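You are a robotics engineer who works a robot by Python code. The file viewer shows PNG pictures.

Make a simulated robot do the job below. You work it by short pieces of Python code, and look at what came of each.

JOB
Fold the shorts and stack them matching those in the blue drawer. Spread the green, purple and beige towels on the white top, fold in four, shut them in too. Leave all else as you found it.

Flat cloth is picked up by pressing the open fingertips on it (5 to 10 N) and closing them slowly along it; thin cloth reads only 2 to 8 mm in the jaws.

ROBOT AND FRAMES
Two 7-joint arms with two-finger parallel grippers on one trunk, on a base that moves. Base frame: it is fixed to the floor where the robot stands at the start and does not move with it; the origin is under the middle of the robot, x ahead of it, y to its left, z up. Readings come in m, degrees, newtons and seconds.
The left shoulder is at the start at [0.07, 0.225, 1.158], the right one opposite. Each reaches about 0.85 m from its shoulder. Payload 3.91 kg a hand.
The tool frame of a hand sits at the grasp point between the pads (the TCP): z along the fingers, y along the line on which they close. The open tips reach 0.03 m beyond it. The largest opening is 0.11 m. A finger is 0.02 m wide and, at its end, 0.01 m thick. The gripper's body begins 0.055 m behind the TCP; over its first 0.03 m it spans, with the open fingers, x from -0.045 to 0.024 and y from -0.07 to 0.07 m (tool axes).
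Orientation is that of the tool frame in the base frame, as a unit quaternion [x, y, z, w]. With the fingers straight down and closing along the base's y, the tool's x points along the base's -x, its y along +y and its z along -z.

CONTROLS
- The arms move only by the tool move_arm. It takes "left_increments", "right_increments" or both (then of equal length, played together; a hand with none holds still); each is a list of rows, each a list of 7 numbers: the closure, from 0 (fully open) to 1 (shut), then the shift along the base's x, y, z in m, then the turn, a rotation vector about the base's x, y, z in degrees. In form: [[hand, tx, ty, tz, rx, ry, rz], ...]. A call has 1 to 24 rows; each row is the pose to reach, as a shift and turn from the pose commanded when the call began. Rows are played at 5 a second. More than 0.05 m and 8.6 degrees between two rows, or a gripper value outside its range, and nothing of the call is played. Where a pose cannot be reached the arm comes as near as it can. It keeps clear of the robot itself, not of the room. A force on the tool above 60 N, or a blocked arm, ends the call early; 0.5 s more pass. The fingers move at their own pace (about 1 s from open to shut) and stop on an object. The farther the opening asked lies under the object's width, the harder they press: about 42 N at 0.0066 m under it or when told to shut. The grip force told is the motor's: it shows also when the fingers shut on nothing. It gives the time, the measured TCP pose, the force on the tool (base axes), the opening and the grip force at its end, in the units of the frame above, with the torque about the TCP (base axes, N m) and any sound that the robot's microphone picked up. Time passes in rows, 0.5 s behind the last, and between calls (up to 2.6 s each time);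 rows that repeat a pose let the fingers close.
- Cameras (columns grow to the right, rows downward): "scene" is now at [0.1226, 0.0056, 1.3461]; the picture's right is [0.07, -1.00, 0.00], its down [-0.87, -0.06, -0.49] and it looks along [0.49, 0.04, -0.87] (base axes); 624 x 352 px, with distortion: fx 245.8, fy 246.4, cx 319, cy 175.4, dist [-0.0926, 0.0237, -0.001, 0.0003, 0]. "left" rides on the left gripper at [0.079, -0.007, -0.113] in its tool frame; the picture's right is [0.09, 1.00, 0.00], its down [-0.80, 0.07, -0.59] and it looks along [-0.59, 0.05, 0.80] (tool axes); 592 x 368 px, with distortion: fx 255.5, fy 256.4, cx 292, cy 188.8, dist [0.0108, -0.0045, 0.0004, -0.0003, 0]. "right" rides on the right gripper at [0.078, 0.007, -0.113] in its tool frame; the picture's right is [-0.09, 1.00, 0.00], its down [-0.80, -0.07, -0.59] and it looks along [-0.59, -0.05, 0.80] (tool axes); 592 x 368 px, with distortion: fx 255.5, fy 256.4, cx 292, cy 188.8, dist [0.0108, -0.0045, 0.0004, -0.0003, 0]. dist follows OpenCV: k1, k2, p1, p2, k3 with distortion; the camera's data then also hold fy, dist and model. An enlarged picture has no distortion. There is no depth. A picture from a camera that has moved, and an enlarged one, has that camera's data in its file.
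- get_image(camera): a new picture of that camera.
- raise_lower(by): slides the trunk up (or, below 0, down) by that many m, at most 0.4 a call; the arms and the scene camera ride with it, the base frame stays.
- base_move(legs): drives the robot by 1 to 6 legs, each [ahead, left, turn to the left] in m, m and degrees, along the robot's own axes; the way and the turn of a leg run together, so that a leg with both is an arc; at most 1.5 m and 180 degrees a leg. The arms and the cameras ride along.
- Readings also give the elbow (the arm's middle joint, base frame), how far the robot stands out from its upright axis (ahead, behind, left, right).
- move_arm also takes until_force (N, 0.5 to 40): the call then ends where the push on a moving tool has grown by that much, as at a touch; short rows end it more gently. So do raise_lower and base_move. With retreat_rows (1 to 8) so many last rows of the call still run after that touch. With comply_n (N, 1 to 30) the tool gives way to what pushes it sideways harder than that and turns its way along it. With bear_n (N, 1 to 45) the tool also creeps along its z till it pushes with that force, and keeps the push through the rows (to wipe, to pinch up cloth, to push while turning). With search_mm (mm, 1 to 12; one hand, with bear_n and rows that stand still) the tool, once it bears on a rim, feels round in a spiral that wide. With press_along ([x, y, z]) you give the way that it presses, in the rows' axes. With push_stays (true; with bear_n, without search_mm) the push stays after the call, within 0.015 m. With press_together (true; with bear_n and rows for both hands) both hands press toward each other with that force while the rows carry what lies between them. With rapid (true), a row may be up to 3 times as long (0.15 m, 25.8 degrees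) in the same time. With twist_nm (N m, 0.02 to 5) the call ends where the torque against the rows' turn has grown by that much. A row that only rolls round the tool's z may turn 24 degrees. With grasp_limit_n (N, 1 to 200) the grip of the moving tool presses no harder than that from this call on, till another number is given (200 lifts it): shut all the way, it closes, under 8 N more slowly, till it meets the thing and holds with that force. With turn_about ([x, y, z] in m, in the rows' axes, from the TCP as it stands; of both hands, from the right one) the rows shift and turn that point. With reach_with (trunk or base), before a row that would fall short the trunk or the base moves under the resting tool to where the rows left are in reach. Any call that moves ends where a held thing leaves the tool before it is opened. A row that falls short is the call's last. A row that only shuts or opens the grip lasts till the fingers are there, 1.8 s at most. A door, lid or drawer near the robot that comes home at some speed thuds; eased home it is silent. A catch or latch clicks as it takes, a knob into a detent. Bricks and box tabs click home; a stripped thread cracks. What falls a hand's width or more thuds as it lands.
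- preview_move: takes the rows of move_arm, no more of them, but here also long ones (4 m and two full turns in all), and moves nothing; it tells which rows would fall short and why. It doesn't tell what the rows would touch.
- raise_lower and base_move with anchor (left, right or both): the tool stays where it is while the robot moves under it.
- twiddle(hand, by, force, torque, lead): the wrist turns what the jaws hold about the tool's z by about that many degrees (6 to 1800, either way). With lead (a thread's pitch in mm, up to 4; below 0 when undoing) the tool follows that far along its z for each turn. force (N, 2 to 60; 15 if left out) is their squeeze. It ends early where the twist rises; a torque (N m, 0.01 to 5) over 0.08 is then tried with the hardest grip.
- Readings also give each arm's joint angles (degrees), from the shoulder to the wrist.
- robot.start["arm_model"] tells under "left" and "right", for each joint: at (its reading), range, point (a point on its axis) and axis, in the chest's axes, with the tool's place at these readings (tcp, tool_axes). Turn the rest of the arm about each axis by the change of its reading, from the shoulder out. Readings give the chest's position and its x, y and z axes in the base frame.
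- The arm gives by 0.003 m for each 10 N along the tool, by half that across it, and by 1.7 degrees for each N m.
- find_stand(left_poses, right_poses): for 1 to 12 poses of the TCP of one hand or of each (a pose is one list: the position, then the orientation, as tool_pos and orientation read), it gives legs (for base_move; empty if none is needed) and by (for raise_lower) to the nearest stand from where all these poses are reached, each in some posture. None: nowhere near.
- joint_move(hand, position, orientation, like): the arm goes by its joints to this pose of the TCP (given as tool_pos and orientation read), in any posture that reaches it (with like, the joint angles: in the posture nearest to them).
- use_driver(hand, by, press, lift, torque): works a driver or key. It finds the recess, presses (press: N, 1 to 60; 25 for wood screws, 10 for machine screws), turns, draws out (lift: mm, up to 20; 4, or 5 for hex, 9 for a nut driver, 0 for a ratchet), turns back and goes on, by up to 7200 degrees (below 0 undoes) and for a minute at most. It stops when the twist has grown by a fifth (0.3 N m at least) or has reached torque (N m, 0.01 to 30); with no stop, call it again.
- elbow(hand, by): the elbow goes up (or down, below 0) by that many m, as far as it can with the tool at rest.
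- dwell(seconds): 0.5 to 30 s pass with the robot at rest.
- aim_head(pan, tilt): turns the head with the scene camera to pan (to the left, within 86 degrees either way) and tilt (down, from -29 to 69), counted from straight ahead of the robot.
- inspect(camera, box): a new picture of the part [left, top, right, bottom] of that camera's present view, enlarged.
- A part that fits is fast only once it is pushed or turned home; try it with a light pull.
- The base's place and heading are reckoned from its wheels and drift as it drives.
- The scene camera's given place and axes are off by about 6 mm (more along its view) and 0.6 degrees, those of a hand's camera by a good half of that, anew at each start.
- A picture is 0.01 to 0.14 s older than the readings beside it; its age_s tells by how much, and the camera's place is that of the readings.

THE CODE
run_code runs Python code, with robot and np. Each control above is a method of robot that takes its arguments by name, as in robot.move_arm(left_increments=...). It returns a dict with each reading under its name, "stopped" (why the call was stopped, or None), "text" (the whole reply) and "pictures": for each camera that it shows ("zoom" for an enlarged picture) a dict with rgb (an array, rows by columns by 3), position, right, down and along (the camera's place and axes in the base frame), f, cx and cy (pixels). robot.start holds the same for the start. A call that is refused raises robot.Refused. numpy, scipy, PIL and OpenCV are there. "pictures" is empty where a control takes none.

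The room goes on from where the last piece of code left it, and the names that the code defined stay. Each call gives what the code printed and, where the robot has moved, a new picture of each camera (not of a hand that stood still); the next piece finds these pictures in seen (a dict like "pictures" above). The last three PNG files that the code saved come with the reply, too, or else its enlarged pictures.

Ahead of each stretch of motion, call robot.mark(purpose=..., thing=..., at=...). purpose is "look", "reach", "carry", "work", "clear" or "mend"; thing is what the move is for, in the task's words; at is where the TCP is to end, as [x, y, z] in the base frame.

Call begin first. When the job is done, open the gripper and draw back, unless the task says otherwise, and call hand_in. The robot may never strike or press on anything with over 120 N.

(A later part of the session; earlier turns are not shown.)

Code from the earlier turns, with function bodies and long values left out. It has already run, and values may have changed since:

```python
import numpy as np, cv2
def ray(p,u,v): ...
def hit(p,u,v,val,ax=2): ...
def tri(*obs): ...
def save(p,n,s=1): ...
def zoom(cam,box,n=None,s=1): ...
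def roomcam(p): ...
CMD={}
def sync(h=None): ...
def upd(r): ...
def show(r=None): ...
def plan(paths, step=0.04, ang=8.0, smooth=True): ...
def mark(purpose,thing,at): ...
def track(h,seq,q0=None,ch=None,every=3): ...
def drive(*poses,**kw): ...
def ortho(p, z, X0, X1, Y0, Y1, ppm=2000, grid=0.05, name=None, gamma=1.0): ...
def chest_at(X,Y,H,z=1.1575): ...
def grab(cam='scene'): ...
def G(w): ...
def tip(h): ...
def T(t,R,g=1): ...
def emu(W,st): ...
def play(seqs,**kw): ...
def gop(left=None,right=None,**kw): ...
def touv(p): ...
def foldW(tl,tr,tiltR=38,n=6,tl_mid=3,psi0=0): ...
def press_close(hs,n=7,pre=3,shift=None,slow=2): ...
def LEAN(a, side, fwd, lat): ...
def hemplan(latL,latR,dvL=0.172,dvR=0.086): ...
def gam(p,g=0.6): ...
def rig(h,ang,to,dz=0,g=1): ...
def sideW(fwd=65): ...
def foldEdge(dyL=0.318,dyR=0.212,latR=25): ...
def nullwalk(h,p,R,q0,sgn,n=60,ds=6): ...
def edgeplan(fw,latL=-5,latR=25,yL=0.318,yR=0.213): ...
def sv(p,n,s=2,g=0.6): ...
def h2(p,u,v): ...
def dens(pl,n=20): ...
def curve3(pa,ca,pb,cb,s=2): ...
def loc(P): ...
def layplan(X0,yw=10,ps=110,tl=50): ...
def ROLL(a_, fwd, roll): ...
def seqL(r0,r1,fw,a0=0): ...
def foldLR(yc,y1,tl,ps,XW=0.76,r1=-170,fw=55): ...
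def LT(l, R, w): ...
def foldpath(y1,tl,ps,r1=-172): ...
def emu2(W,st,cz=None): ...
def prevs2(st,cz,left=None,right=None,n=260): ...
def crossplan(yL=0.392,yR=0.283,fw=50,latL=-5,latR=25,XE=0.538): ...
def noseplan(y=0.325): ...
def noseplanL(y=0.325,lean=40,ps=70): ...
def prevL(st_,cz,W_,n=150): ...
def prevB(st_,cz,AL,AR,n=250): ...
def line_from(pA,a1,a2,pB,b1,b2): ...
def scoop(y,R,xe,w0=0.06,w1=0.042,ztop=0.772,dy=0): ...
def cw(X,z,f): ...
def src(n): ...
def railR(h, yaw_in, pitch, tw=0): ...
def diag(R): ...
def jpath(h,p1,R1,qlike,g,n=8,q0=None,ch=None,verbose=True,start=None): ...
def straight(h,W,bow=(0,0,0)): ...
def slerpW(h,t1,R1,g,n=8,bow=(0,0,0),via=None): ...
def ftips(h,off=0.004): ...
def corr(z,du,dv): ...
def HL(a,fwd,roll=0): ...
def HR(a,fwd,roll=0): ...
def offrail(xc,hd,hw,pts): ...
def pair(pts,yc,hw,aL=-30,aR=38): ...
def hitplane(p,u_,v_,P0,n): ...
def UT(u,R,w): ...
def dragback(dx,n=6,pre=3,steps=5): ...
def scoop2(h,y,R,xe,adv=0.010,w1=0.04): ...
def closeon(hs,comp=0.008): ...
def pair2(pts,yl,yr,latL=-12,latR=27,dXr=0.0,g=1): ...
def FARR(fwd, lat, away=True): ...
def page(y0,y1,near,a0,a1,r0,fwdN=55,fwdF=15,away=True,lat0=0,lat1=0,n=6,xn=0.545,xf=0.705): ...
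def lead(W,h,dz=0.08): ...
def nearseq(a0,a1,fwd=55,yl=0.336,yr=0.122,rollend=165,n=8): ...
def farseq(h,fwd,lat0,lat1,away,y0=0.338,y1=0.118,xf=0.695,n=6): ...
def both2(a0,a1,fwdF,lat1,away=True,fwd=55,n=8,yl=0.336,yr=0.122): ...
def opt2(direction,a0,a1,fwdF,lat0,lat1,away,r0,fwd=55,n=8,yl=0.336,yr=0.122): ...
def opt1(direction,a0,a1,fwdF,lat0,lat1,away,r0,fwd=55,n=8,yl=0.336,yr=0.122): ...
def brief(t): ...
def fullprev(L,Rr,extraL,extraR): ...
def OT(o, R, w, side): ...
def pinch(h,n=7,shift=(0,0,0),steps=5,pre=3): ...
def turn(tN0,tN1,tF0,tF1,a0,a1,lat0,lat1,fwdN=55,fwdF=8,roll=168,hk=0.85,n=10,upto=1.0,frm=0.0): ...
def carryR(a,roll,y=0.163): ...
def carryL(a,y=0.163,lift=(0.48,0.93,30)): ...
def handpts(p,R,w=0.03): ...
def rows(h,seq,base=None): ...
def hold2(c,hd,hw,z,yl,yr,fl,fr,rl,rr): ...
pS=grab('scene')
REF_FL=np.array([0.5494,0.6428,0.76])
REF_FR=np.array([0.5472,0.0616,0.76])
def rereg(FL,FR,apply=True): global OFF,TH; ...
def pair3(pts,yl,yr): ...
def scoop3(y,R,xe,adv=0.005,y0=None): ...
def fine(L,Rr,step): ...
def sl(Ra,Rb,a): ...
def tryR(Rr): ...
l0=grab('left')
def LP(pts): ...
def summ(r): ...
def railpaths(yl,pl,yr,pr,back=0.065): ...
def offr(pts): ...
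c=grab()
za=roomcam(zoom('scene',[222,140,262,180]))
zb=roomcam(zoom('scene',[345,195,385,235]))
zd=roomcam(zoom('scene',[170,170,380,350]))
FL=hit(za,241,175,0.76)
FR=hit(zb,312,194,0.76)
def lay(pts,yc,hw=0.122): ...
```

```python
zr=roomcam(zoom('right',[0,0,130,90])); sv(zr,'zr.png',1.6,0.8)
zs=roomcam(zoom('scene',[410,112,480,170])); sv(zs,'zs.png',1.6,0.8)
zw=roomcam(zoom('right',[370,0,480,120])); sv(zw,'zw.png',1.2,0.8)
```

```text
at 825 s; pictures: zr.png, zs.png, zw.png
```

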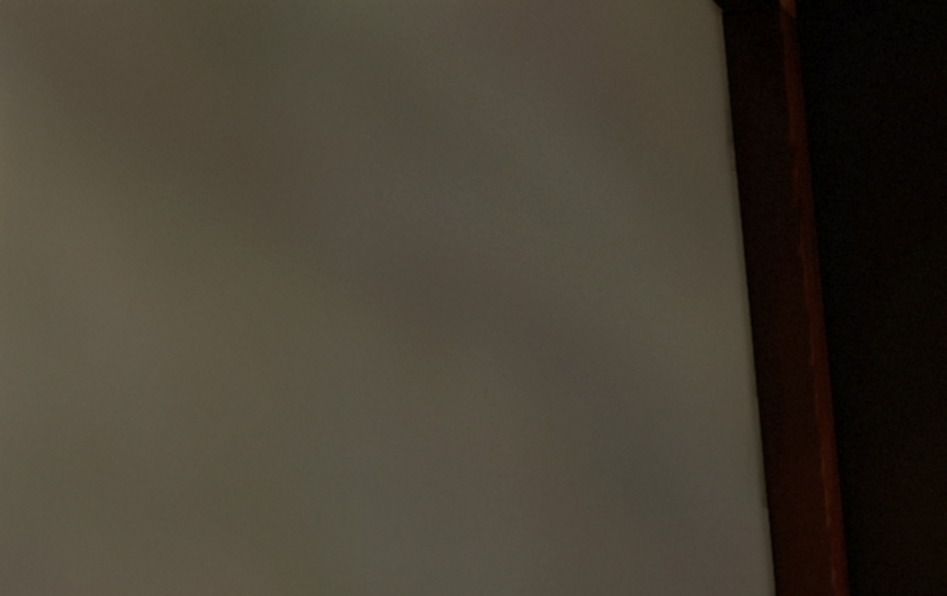

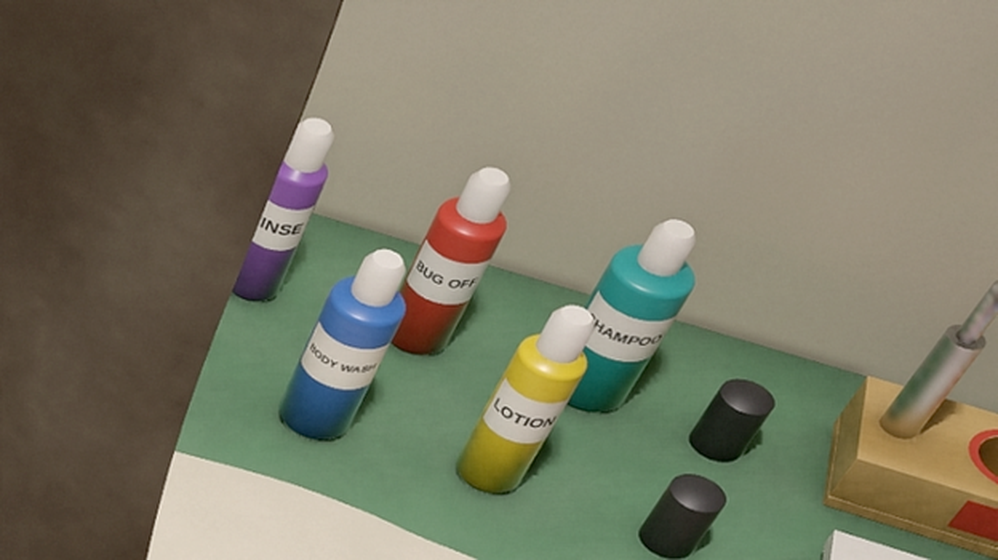

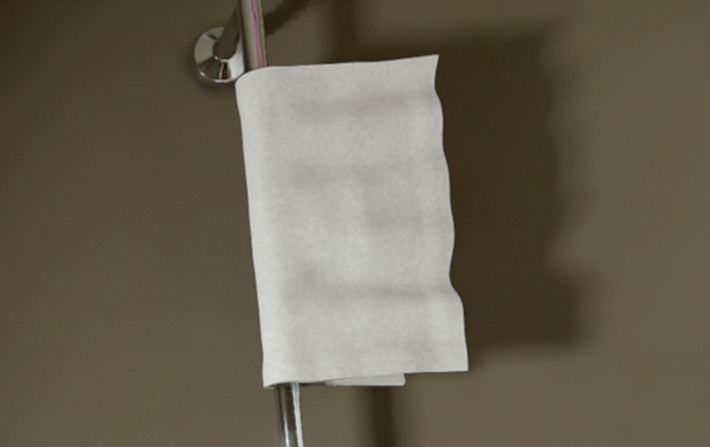

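```python
zl=roomcam(zoom('left',[0,0,110,80])); sv(zl,'zl.png',1.6,0.8)
print('white towel hem',hit(zw,437/1.2,55/1.2,0.565,1).round(3),hit(zw,467/1.2,370/1.2,0.565,1).round(3),'top',hit(zw,240/1.2,80/1.2,0.585,1).round(3))
```

```text
white towel hem [0.844 0.565 1.095] [0.612 0.565 1.095] top [0.853 0.585 1.231]
at 825 s; pictures: zl.png
```

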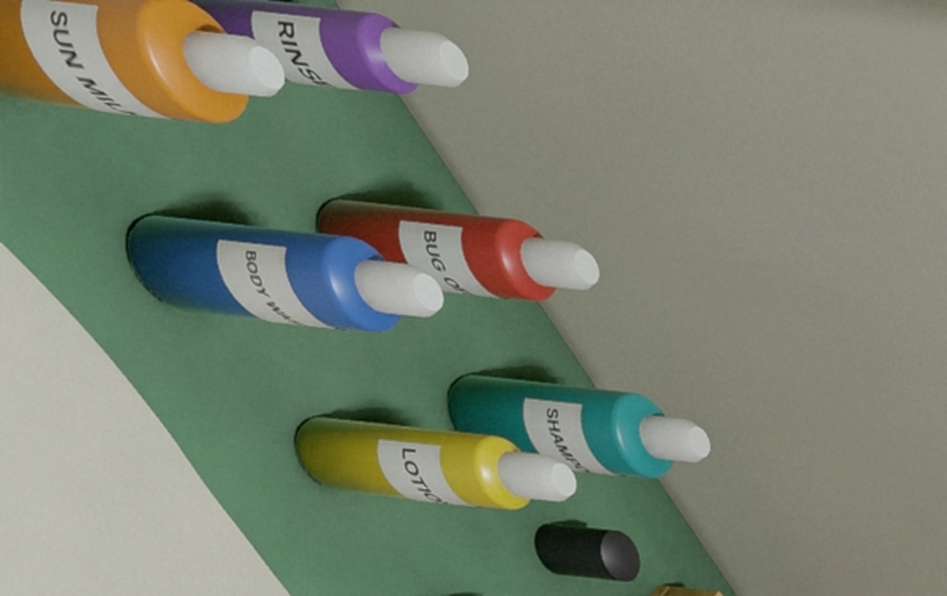

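```python
s=1.6
for n,a_,b_ in(('purple',(316,124),(460,66)),('red',(492,173),(592,271)),('blue',(384,256),(436,298))):
    X_,e=tri((zs,a_[0]/s,a_[1]/s),(zl,b_[0]/s,b_[1]/s)); print(n,X_.round(3),np.round(e,4))
X_,e=tri((pS,806/2,303/2),(zl,276/s,76/s)); print('orange',X_.round(3),np.round(e,4))
X_,e=tri((pS,829/2,283/2),(zl,460/s,66/s)); print('purple2',X_.round(3),np.round(e,4))
X_,e=tri((zs,312/s,420/s),(zl,152/s,250/s)); print('blue base',X_.round(3),np.round(e,4))
```

```text
purple [ 0.994 -0.013  0.881] [0.0011 0.0011]
red [ 0.994 -0.086  0.882] [0.0015 0.0015]
blue [ 0.92  -0.056  0.882] [0.0007 0.0007]
orange [0.943 0.005 0.862] [0.0028 0.0028]
purple2 [ 1.015 -0.024  0.862] [0.001 0.001]
blue base [ 0.935 -0.059  0.773] [0.0028 0.0028]
at 825 s; pictures: none, as the robot has not moved
```

```python
print(np.round(l0['position'],3))
X_,e=tri((pS,806/2,303/2),(l0,681/1.5,170/1.5)); print('orange top',X_.round(3),np.round(e,4))
X_,e=tri((pS,797/2,332/2),(l0,598/1.5,152/1.5)); print('orange base',X_.round(3),np.round(e,4))
X_,e=tri((zs,384/s,256/s),(l0,658/1.5,220/1.5)); print('blue top',X_.round(3),np.round(e,4))
def lay(pts,hw=0.122):
    L=[];Rr=[]
    for X,yc,z,fl,fr,yl,yr,rr in pts:
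        L.append(T([X,yc+hw,z],HL(-yl,fl,0),1)); Rr.append(T([X,yc-hw,z],HR(yr,fr,rr),1))
    return L,Rr
for yc,fr,yr,rr in((0.25,35,22,8),(0.27,33,20,15),(0.28,33,18,10),(0.29,35,18,0)):
    L,Rr=lay([(1.03,yc,0.783,47,fr,12,yr,rr)]); P=handpts(*Rr[0][:2],0.03); Q=P[(P[:,1]<0.07)]; print(yc,Q[np.argsort(Q[:,2])[:4]].round(3).tolist())
```

```text
[0.444 0.234 0.867]
orange top [0.953 0.003 0.855] [0.0015 0.0015]
orange base [ 0.969 -0.004  0.755] [0.0052 0.0052]
blue top [ 0.947 -0.062  0.858] [0.005 0.005]
0.25 [[0.947, 0.058, 0.815], [0.931, 0.052, 0.839], [0.923, 0.044, 0.874], [0.974, 0.032, 0.88]]
0.27 [[0.929, 0.064, 0.881], [0.981, 0.057, 0.888], [1.005, 0.019, 0.894], [0.963, 0.05, 0.917]]
0.28 [[0.973, 0.068, 0.885], [0.993, 0.028, 0.889], [0.955, 0.062, 0.914], [1.03, 0.049, 0.916]]
0.29 [[0.974, 0.034, 0.875], [0.955, 0.028, 0.904], [1.013, 0.047, 0.904], [0.993, 0.04, 0.932]]
at 825 s; pictures: none, as the robot has not moved
```

```python
S3=lay([(0.43,0.19,1.44,84,84,18,48,0),(0.45,0.25,1.29,80,78,12,44,0)])
print(fine(*S3,0.04))
s_=plan({'left':S3[0],'right':S3[1]}); qe={h:track(h,s_[h],every=4) for h in s_}
LAY=[(0.83,0.252,1.01,72,66,12,36,4),(0.93,0.26,0.88,58,48,12,27,9),(1.00,0.265,0.808,50,37,12,21,12),(1.03,0.265,0.783,46,33,12,20,12)]
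st=(0.29,-0.05,14)
L,Rr=lay(LAY); print(prevs2(st,1.10,L,Rr))
ch=chest_at(*st,1.10)
for h,W in(('left',L),('right',Rr)): track(h,W,qe[h],ch,1)
```

```text
(8, 'every row is in reach')
0 [0.35 0.28 1.52] [ 84.  75. -24. 122. -58.   6.  26.] err 0.2 0.1 el [-0.02  0.49  1.31]
4 [0.41 0.34 1.4 ] [ 65.  91. -35. 124. -31.   5.  16.] err 0.2 0.1 el [-0.09  0.48  1.31]
7 [0.42 0.38 1.3 ] [ 55.  97. -49. 124. -13.   1.   7.] err 0.1 0.1 el [-0.12  0.47  1.32]
0 [0.41 0.   1.52] [107.  54. -44. 126. -67. -14.  43.] err 0.1 0.0 el [ 0.33 -0.42  1.37]
4 [0.42 0.06 1.4 ] [101.  45. -57. 134. -68. -36.  52.] err 0.1 0.0 el [ 0.36 -0.38  1.35]
7 [0.43 0.11 1.3 ] [ 92.  38. -71. 132. -59. -53.  46.] err 0.2 0.1 el [ 0.38 -0.34  1.31]
every row is in reach
0 [0.8  0.38 1.02] [ 55.  84. -52. 113. -22.  -2.  -2.] err 0.3 0.1 el [0.27 0.48 1.08]
1 [0.91 0.39 0.9 ] [ 63.  57. -63.  83. -34.  -5. -14.] err 0.6 0.2 el [0.4  0.46 1.03]
2 [0.98 0.39 0.83] [ 71.  36. -71.  50. -38.   1. -22.] err 1.0 0.3 el [0.49 0.4  1.02]
3 [1.01 0.39 0.8 ] [ 77.  21. -79.  24. -39.  10. -25.] err 2.0 0.7 el [0.55 0.34 1.04]
0 [0.81 0.11 1.02] [ 89.  30. -78. 116. -60. -52.  41.] err 0.2 0.0 el [ 0.7  -0.32  1.1 ]
1 [0.91 0.13 0.9 ] [ 84.  19. -85.  84. -56. -41.  28.] err 0.5 0.1 el [ 0.71 -0.26  1.07]
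2 [0.98 0.14 0.83] [ 82.   4. -87.  49. -54. -28.  15.] err 1.0 0.4 el [ 0.7  -0.18  1.06]
3 [1.01 0.14 0.81] [ 81.  -8. -85.  22. -52. -20.   4.] err 1.9 0.7 el [ 0.68 -0.12  1.06]
at 825 s; pictures: scene
```

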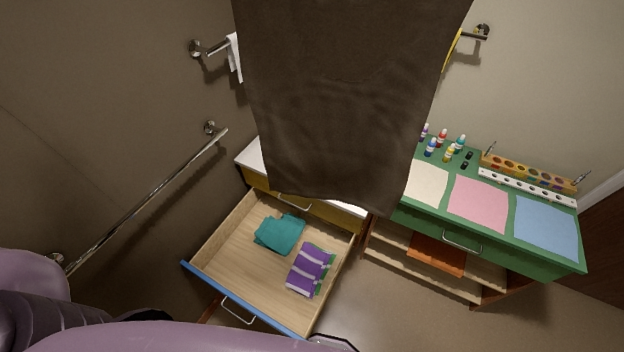

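```python
mark('carry','beige towel',[1.01,0.39,0.80])
r=gop(*S3,step=0.04)
r=upd(robot.raise_lower(by=-0.20)); sync(); show(r)
print(tip('left'),tip('right'))
c=grab(); sv(c,'sc.png',2,0.7)
```

```text
left p [0.4215 0.3772 1.0956] z [ 0.96 -0.2  -0.17] y [ 0.17 -0.03  0.99] F [3.6, 1.4, -0.8] w 0.0026 gf 41.6 q [51.4, 98.0, -45.0, 124.5, -12.4, 0.8, 7.8] el [-0.12  0.47  1.13]
right p [0.4288 0.1086 1.0976] z [ 0.7   0.68 -0.21] y [-0.15 -0.15 -0.98] F [0.2, 0.4, 4.7] w 0.0025 gf 42.2 q [91.9, 37.6, -70.2, 132.0, -60.2, -53.0, 45.8] el [ 0.38 -0.34  1.11]
t 830.6 base [-0.0293 -0.0506] 15.6 chest z 1.0987 [0.58, 0.26, 0.6, 0.46]
[0.4504 0.3711 1.0905] [0.4498 0.129  1.0913]
at 831 s; pictures: scene, right, left, sc.png
```

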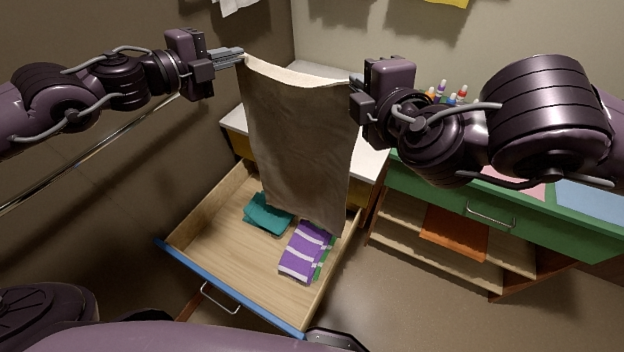

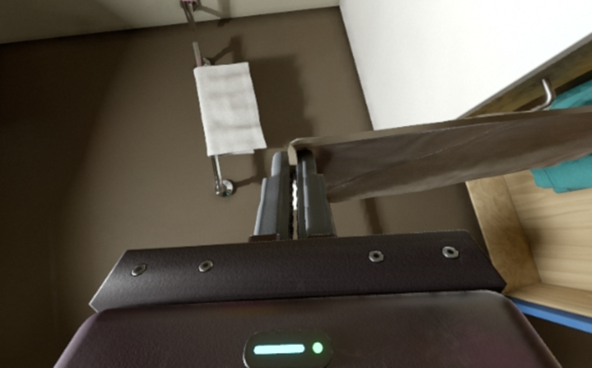

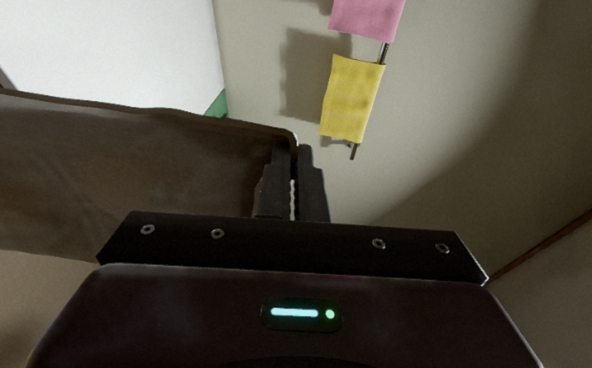

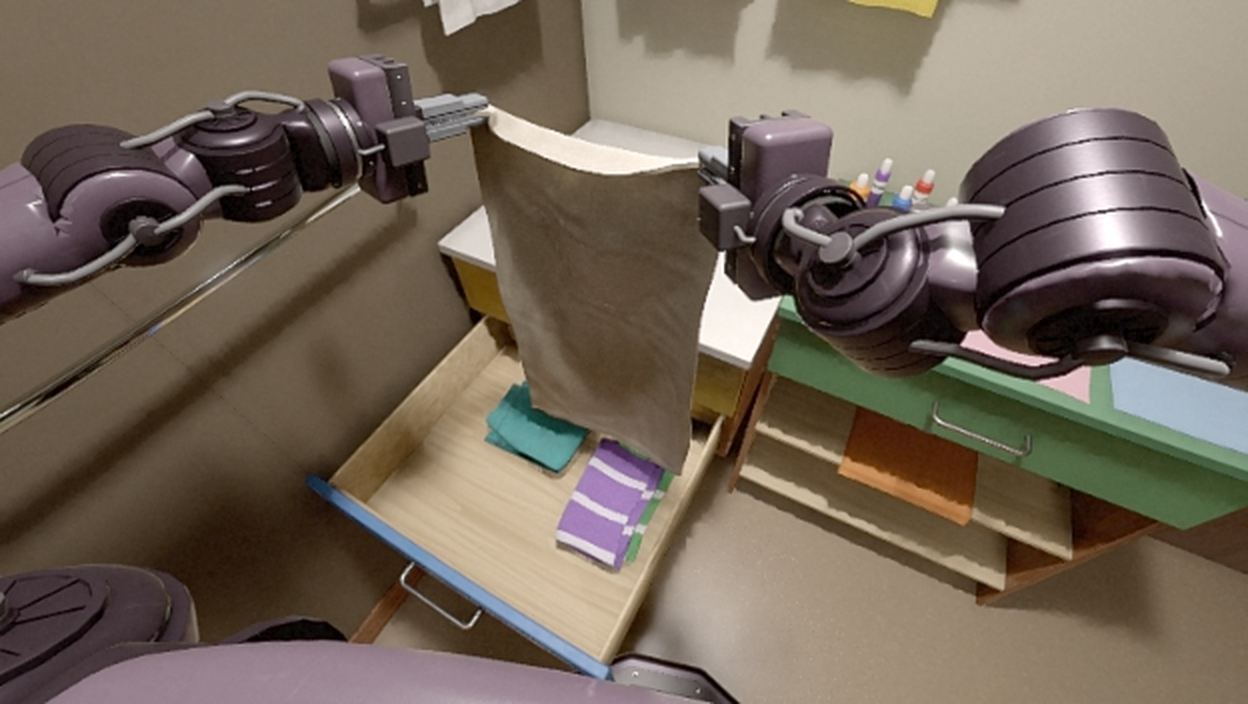

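```python
print('FL',hit(c,440/2,245/2,0.76).round(4),'FR',hit(c,750/2,362/2,0.76).round(4),'panel R',hit(c,612/2,666/2,0.60).round(3),'panel L',hit(c,312/2,477/2,0.60).round(3))
print('hem',hit(c,681/2,474/2,0.46,0).round(3),hit(c,533/2,407/2,0.46,0).round(3))
mark('work','beige towel',[1.01,0.39,0.80])
r=drive((0.283,-0.05,14.8)); show(r); print(tip('left'),tip('right'))
c=grab(); sv(c,'sc.png',2,0.7)
```

```text
FL [0.5405 0.6431 0.76  ] FR [0.5459 0.0676 0.76  ] panel R [0.144 0.07  0.6  ] panel L [0.135 0.614 0.6  ]
hem [0.46  0.117 0.516] [0.46  0.432 0.5  ]
left p [0.7408 0.373  1.0942] z [ 0.96 -0.22 -0.17] y [ 0.17 -0.04  0.99] F [4.6, 2.4, -0.5] w 0.0026 gf 42.0 q [51.3, 98.1, -45.2, 124.5, -12.2, 0.8, 7.7] el [0.2  0.47 1.13]
right p [0.7447 0.1035 1.096 ] z [ 0.71  0.67 -0.21] y [-0.15 -0.15 -0.98] F [1.4, 0.5, 3.9] w 0.0025 gf 42.1 q [91.9, 37.3, -70.2, 132.0, -61.0, -53.5, 46.6] el [ 0.69 -0.34  1.11]
t 833.5 base [ 0.2815 -0.0464] 15.0 chest z 1.0986 [0.58, 0.26, 0.6, 0.46]
[0.7696 0.3665 1.089 ] [0.7661 0.1235 1.0896]
at 834 s; pictures: scene, right, left, sc.png
```

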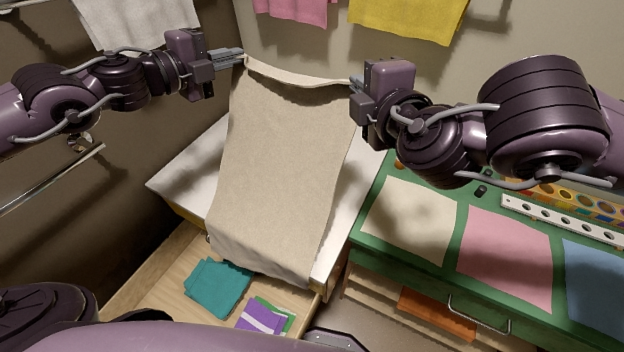

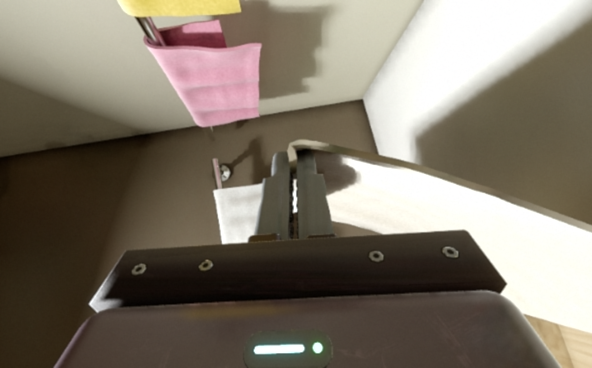

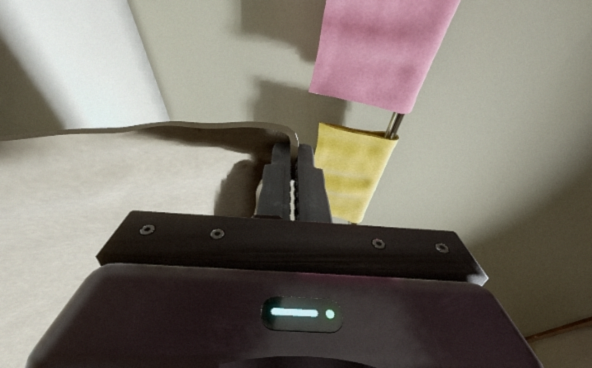

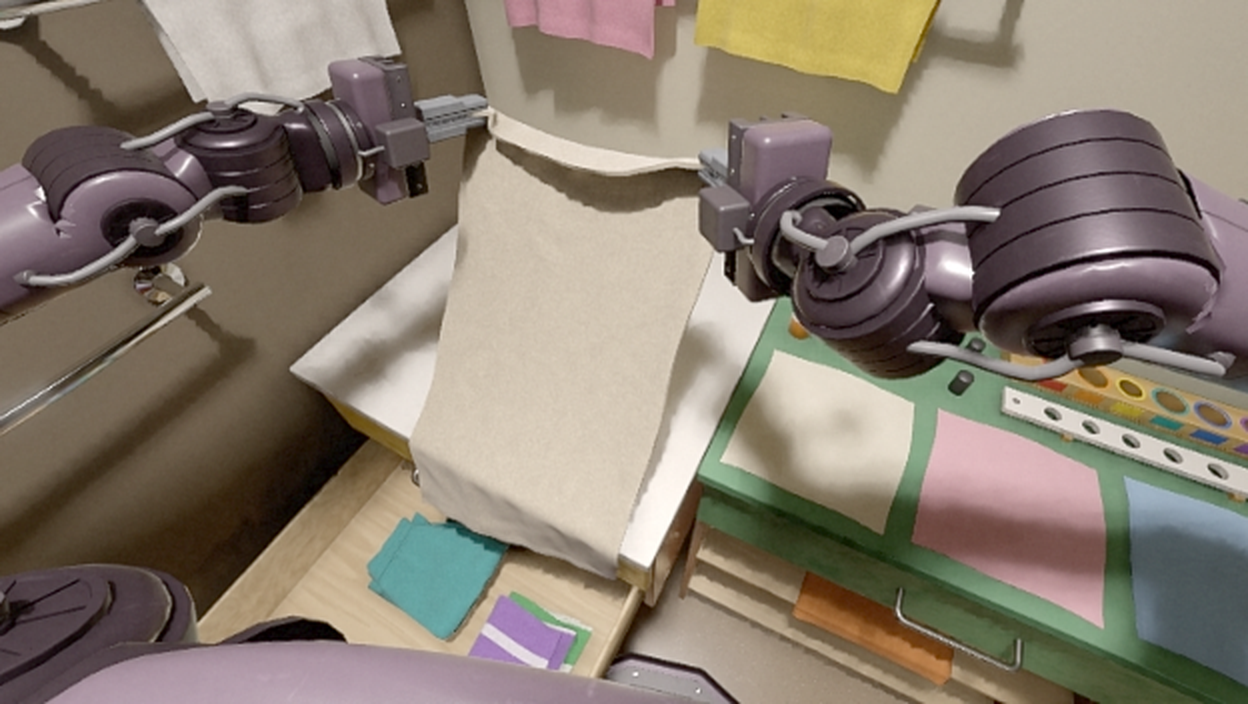

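```python
za=roomcam(zoom('scene',[130,165,170,205])); zb=roomcam(zoom('scene',[190,205,350,305])); 
sv(za,'za.png',1,0.7); sv(zb,'zb.png',2,0.7)
l=grab('left'); r_=grab('right')
print('back edge left cam',hit(l,127,0,0.76).round(3),hit(l,168,122,0.76).round(3),' right cam',hit(r_,364,100,0.76).round(3),hit(r_,400,45,0.76).round(3),hit(r_,425,0,0.76).round(3))
zc_=roomcam(zoom('right',[340,0,460,130])); sv(zc_,'zc.png',1.5,1.2)
```

```text
back edge left cam [1.088 0.348 0.76 ] [1.078 0.126 0.76 ]  right cam [1.062 0.649 0.76 ] [1.063 0.431 0.76 ] [1.073 0.334 0.76 ]
at 834 s; pictures: za.png, zb.png, zc.png
```

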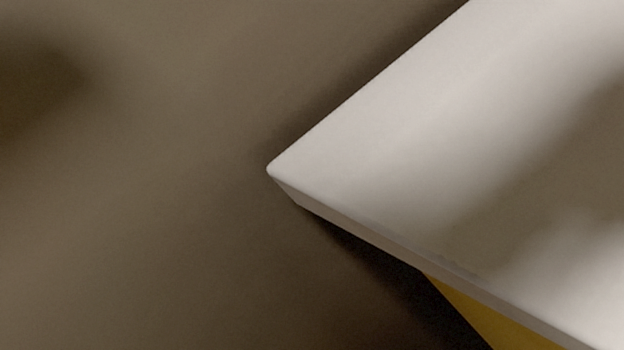

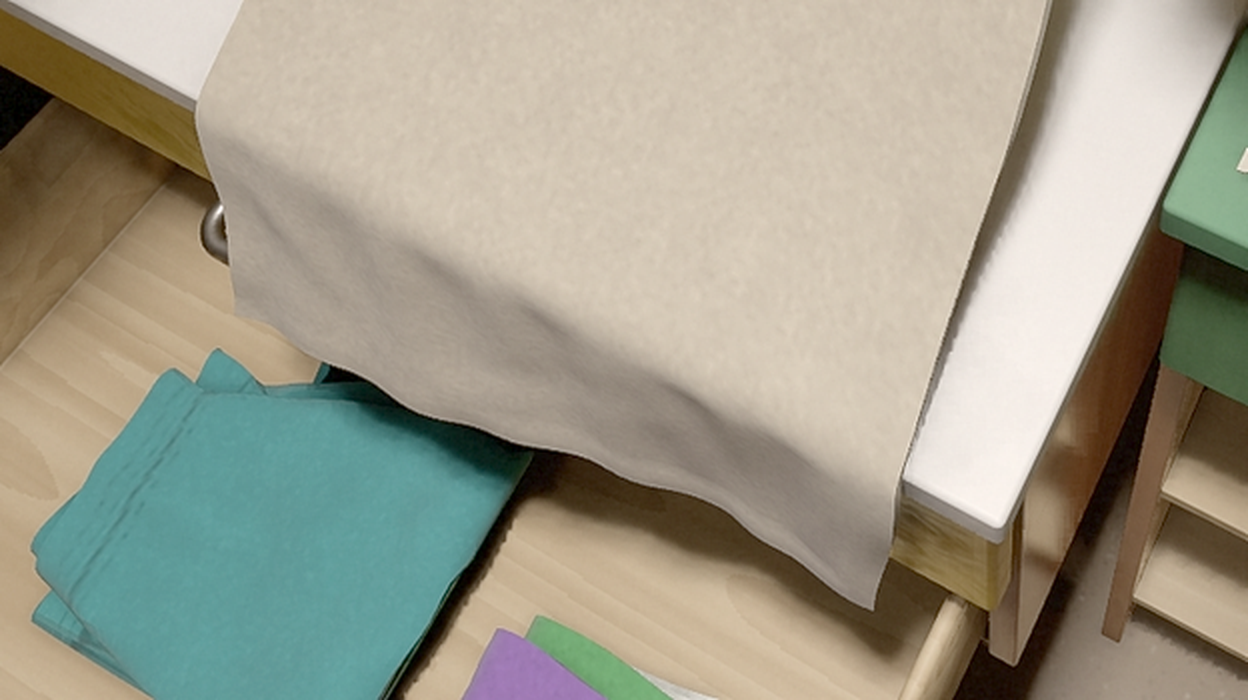

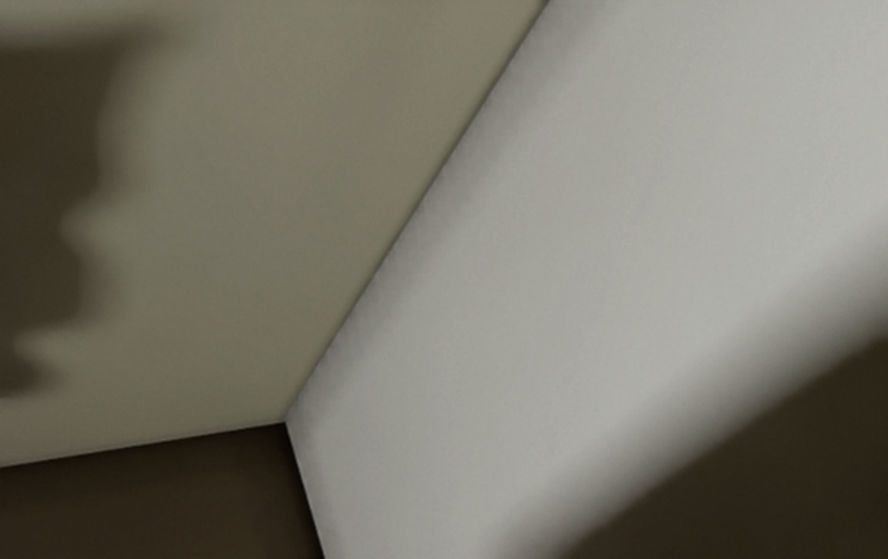

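```python
FL=hit(za,266,172,0.76); FR=hit(zb,1000/2,530/2,0.76); print(FL.round(4),FR.round(4)); rereg(FL,FR,False)
print('hem R',hit(zb,873/2,608/2,0.53,0).round(3),'edge R',hit(zb,902/2,482/2,0.763).round(3),'edge L',hit(zb,196/2,110/2,0.763).round(3),'hem L',hit(zb,237/2,317/2,0.515,0).round(3))
L,Rr=lay([(0.83,0.25,1.01,72,66,12,36,4),(0.93,0.258,0.885,58,48,12,27,9),(0.995,0.263,0.815,50,37,12,21,12)])
print(fine(L,Rr,0.03))
r=gop(L,Rr,step=0.03); show(r)
c=grab(); sv(c,'sc.png',2,0.7)
zb=roomcam(zoom('scene',[190,205,350,305])); sv(zb,'zb.png',2,0.7)
```

```text
[0.5444 0.6439 0.76  ] [0.5457 0.0652 0.76  ]
rot 0.35 shift [-0.0033  0.0023  0.    ]
hem R [0.53  0.108 0.64 ] edge R [0.544 0.099 0.763] edge L [0.541 0.398 0.763] hem L [0.515 0.436 0.582]
(12, 'every row is in reach')
  > left joints allow a turn about the tool's z of: [200.0, -360.0]
  > right joints allow a turn about the tool's z of: [280.0, -230.0]
left p [0.9718 0.3894 0.8347] z [ 0.75 -0.16 -0.64] y [ 0.63 -0.13  0.76] F [3.0, 0.7, 0.1] w 0.0026 gf 41.8 q [67.7, 34.4, -60.5, 51.4, -42.8, -4.9, -28.0] el [0.48 0.4  1.01]
right p [0.9772 0.1347 0.8397] z [ 0.57  0.21 -0.8 ] y [-0.65 -0.48 -0.59] F [2.5, 1.3, 2.5] w 0.0025 gf 41.7 q [83.3, 8.3, -85.8, 55.5, -56.9, -30.0, 18.1] el [ 0.7  -0.19  1.06]
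t 837.9 base [ 0.2816 -0.0464] 15.0 chest z 1.0989 [0.81, 0.26, 0.46, 0.32]
at 838 s; pictures: scene, right, left, sc.png, zb.png
```

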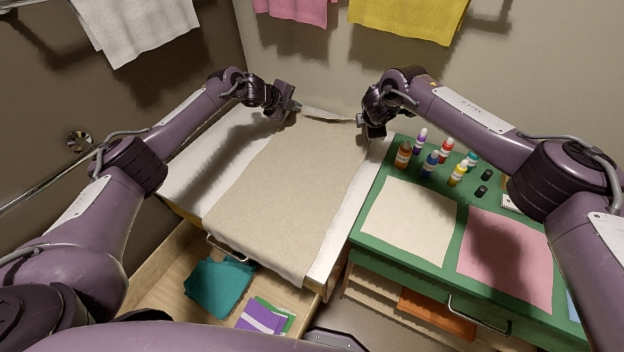

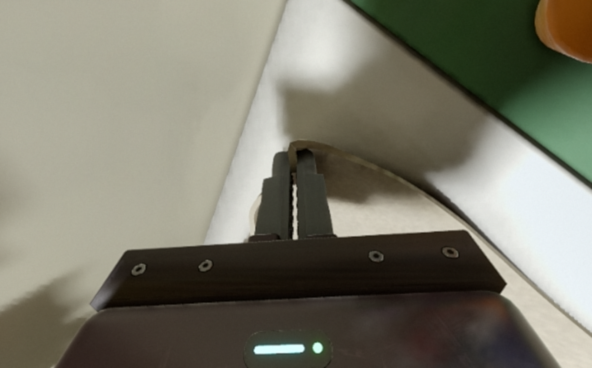

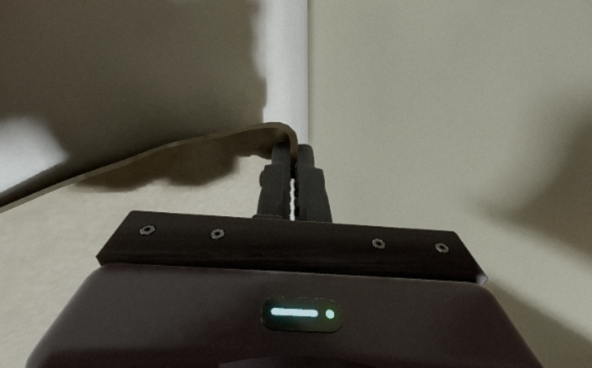

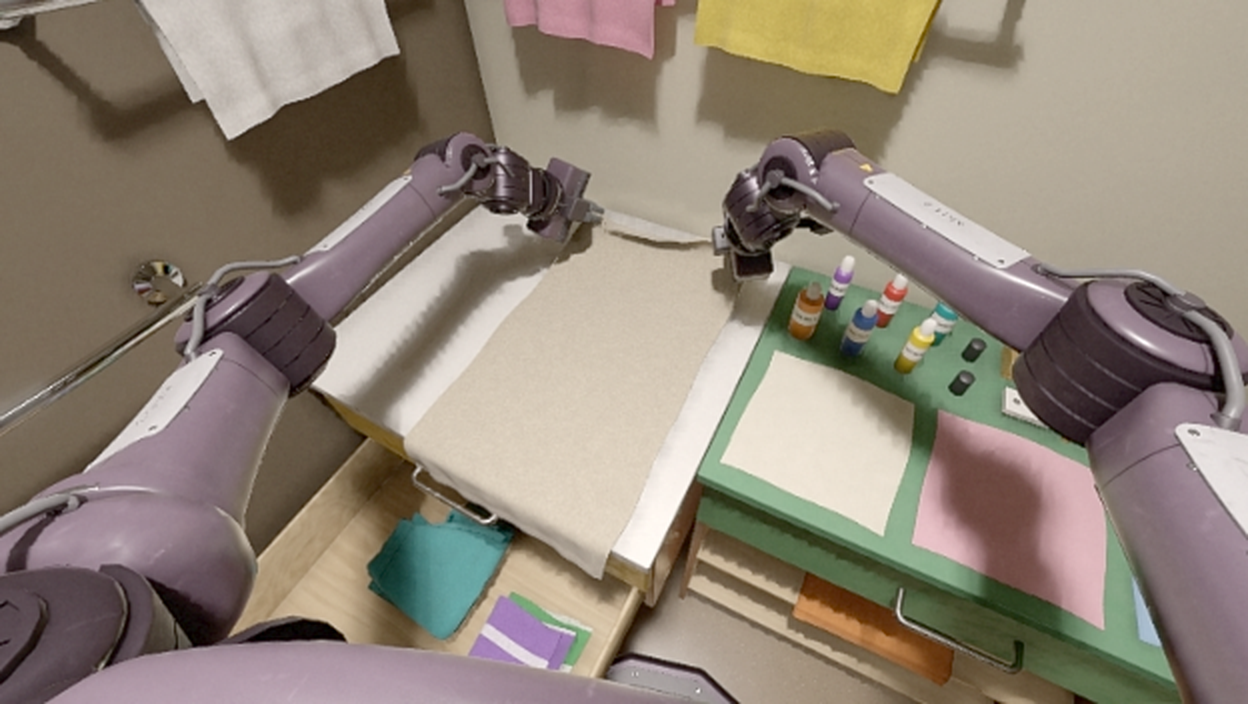

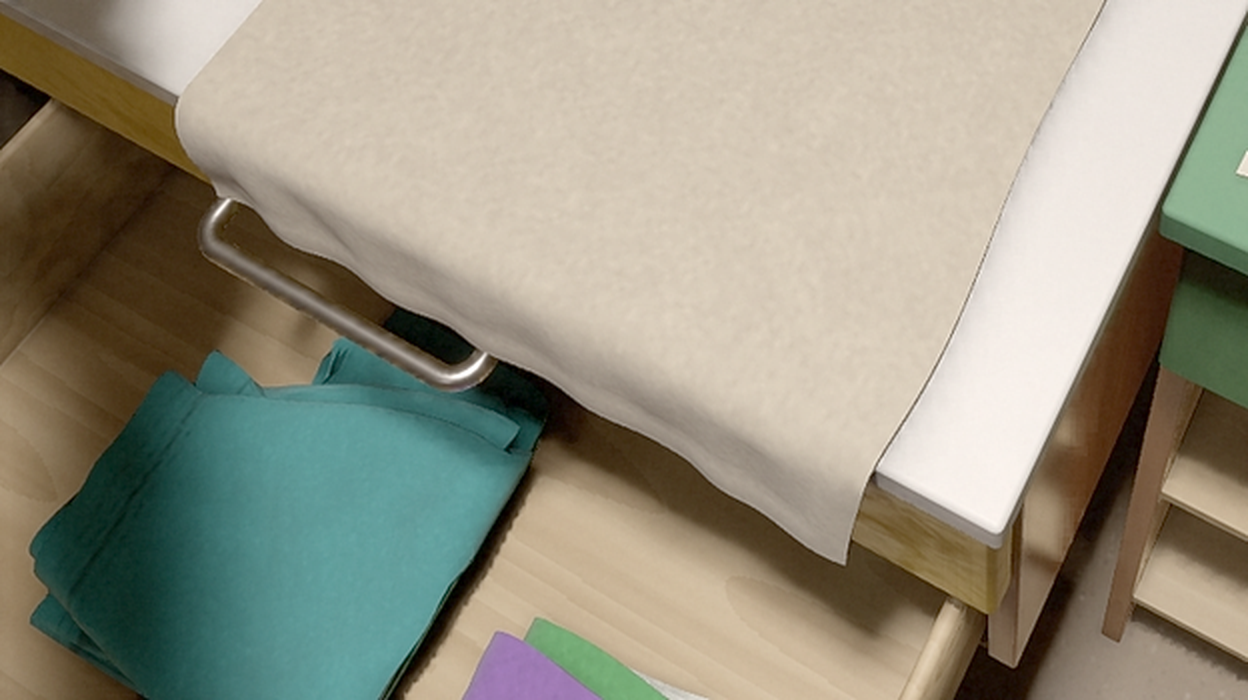

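```python
L,Rr=lay([(1.02,0.264,0.803,49,35,12,20,12),(1.033,0.264,0.783,47,33,12,20,12)],hw=0.126)
print(fine(L,Rr,0.015))
r=gop(L,Rr,step=0.015); show(r)
l=grab('left'); r_=grab('right'); save(np.vstack([(255*(l['rgb']/255.)**0.6).astype(np.uint8),r_['rgb']]),'h.png',1.5)
zb=roomcam(zoom('scene',[270,85,400,160])); sv(zb,'zb.png',2,0.8)
print('wall',hit(l,308,20,0.76).round(4),hit(l,308,130,0.76).round(4))
```

```text
(4, 'every row is in reach')
  > left joints allow a turn about the tool's z of: [210.0, -190.0]
  > right joints allow a turn about the tool's z of: [270.0, -220.0]
left p [1.0151 0.3956 0.8039] z [ 0.71 -0.15 -0.68] y [ 0.67 -0.15  0.73] F [3.5, 0.0, 0.1] w 0.0026 gf 42.0 q [79.4, 12.0, -87.5, 10.0, -37.0, 19.5, -22.8] el [0.56 0.31 1.04]
right p [1.0189 0.1337 0.8082] z [ 0.52  0.19 -0.84] y [-0.7  -0.48 -0.54] F [3.0, 1.5, 1.5] w 0.0025 gf 41.7 q [82.6, -3.8, -86.5, 27.4, -53.3, -19.8, 6.0] el [ 0.68 -0.13  1.06]
t 841.1 base [ 0.2816 -0.0464] 15.0 chest z 1.0977 [0.85, 0.26, 0.37, 0.28]
wall [1.0814 0.4526 0.76  ] [1.0799 0.3784 0.76  ]
at 841 s; pictures: scene, right, left, h.png, zb.png
```

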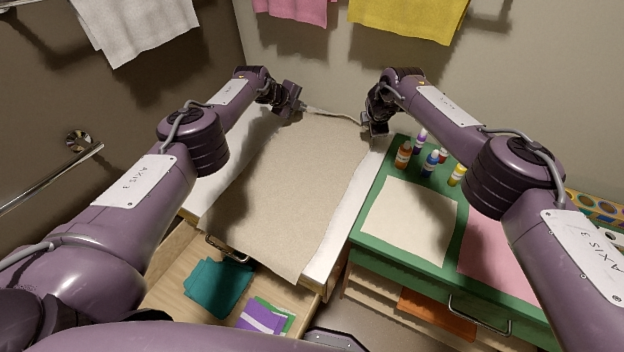

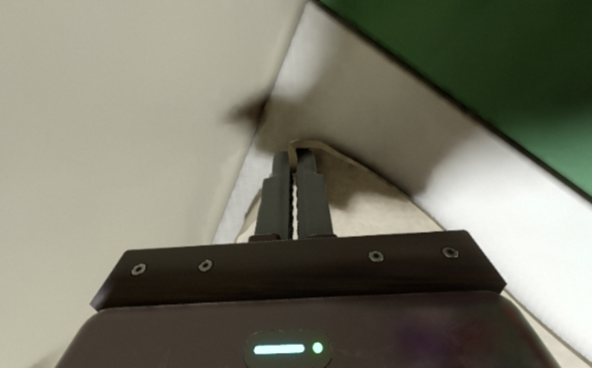

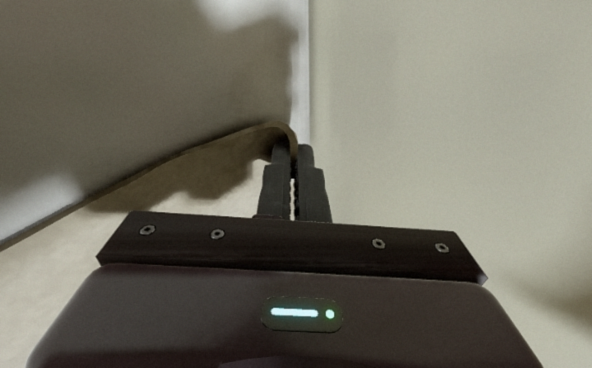

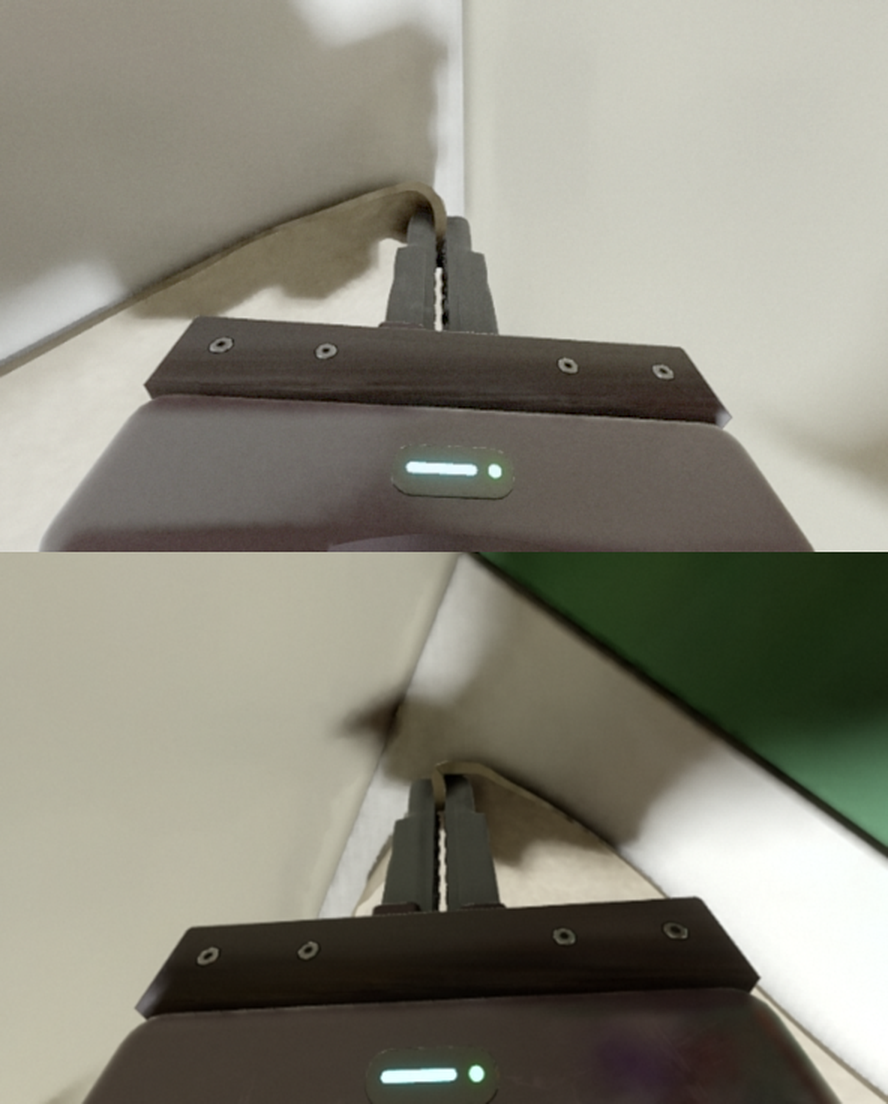

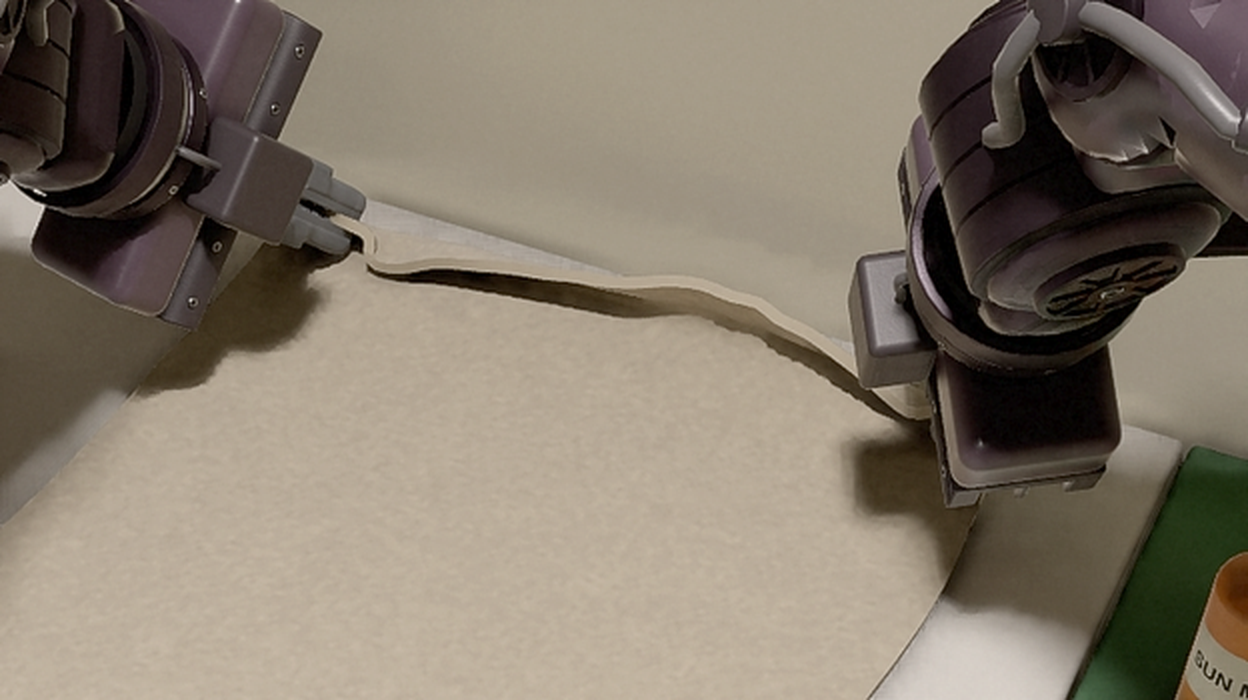

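```python
seq={}
for h in('left','right'):
    R=CMD[h][1]; t0=tip(h)
    seq[h]=[T(t0+d,R,G(w)) for d,w in(([0,0,0.001],0.014),([0.001,0,0.003],0.026),([0.002,0,0.005],0.028),([0.003,0,0.012],0.028),([0.004,0,0.025],0.028),([0.002,0,0.045],0.028),([-0.015,0,0.07],0.03))]
print(robot.preview_move(**{h+'_increments':rows(h,seq[h]) for h in seq})['text'][:200])
mark('clear','beige towel',seq['left'][-1][0])
r=play(seq); show(r)
l=grab('left'); r_=grab('right'); save(np.vstack([(255*(l['rgb']/255.)**0.6).astype(np.uint8),r_['rgb']]),'h.png',1.5)
zb=roomcam(zoom('scene',[170,80,410,300])); sv(zb,'zb.png',2,0.8)
ortho(zb,0.764,0.48,1.12,0.0,0.50,ppm=1500,name='o.png',gamma=1.0);
```

```text
every row is in reach
  > left joints allow a turn about the tool's z of: [200.0, -360.0]
  > right joints allow a turn about the tool's z of: [280.0, -230.0]
left p [0.9952 0.3937 0.875 ] z [ 0.71 -0.15 -0.68] y [ 0.67 -0.14  0.73] F [3.6, 1.5, -0.7] w 0.0306 gf 0.1 q [84.9, 29.9, -86.7, 42.2, -41.4, 8.5, -13.1] el [0.52 0.39 1.08]
right p [1.0012 0.1317 0.8786] z [ 0.51  0.19 -0.84] y [-0.69 -0.48 -0.53] F [3.0, -0.1, 0.9] w 0.0285 gf 0.0 q [88.1, 2.1, -82.6, 40.8, -63.2, -23.9, 13.3] el [ 0.7  -0.16  1.09]
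t 844.3 base [ 0.2816 -0.0464] 15.0 chest z 1.0984 [0.84, 0.26, 0.42, 0.29]
at 844 s; pictures: scene, right, left, h.png, zb.png, o.png
```

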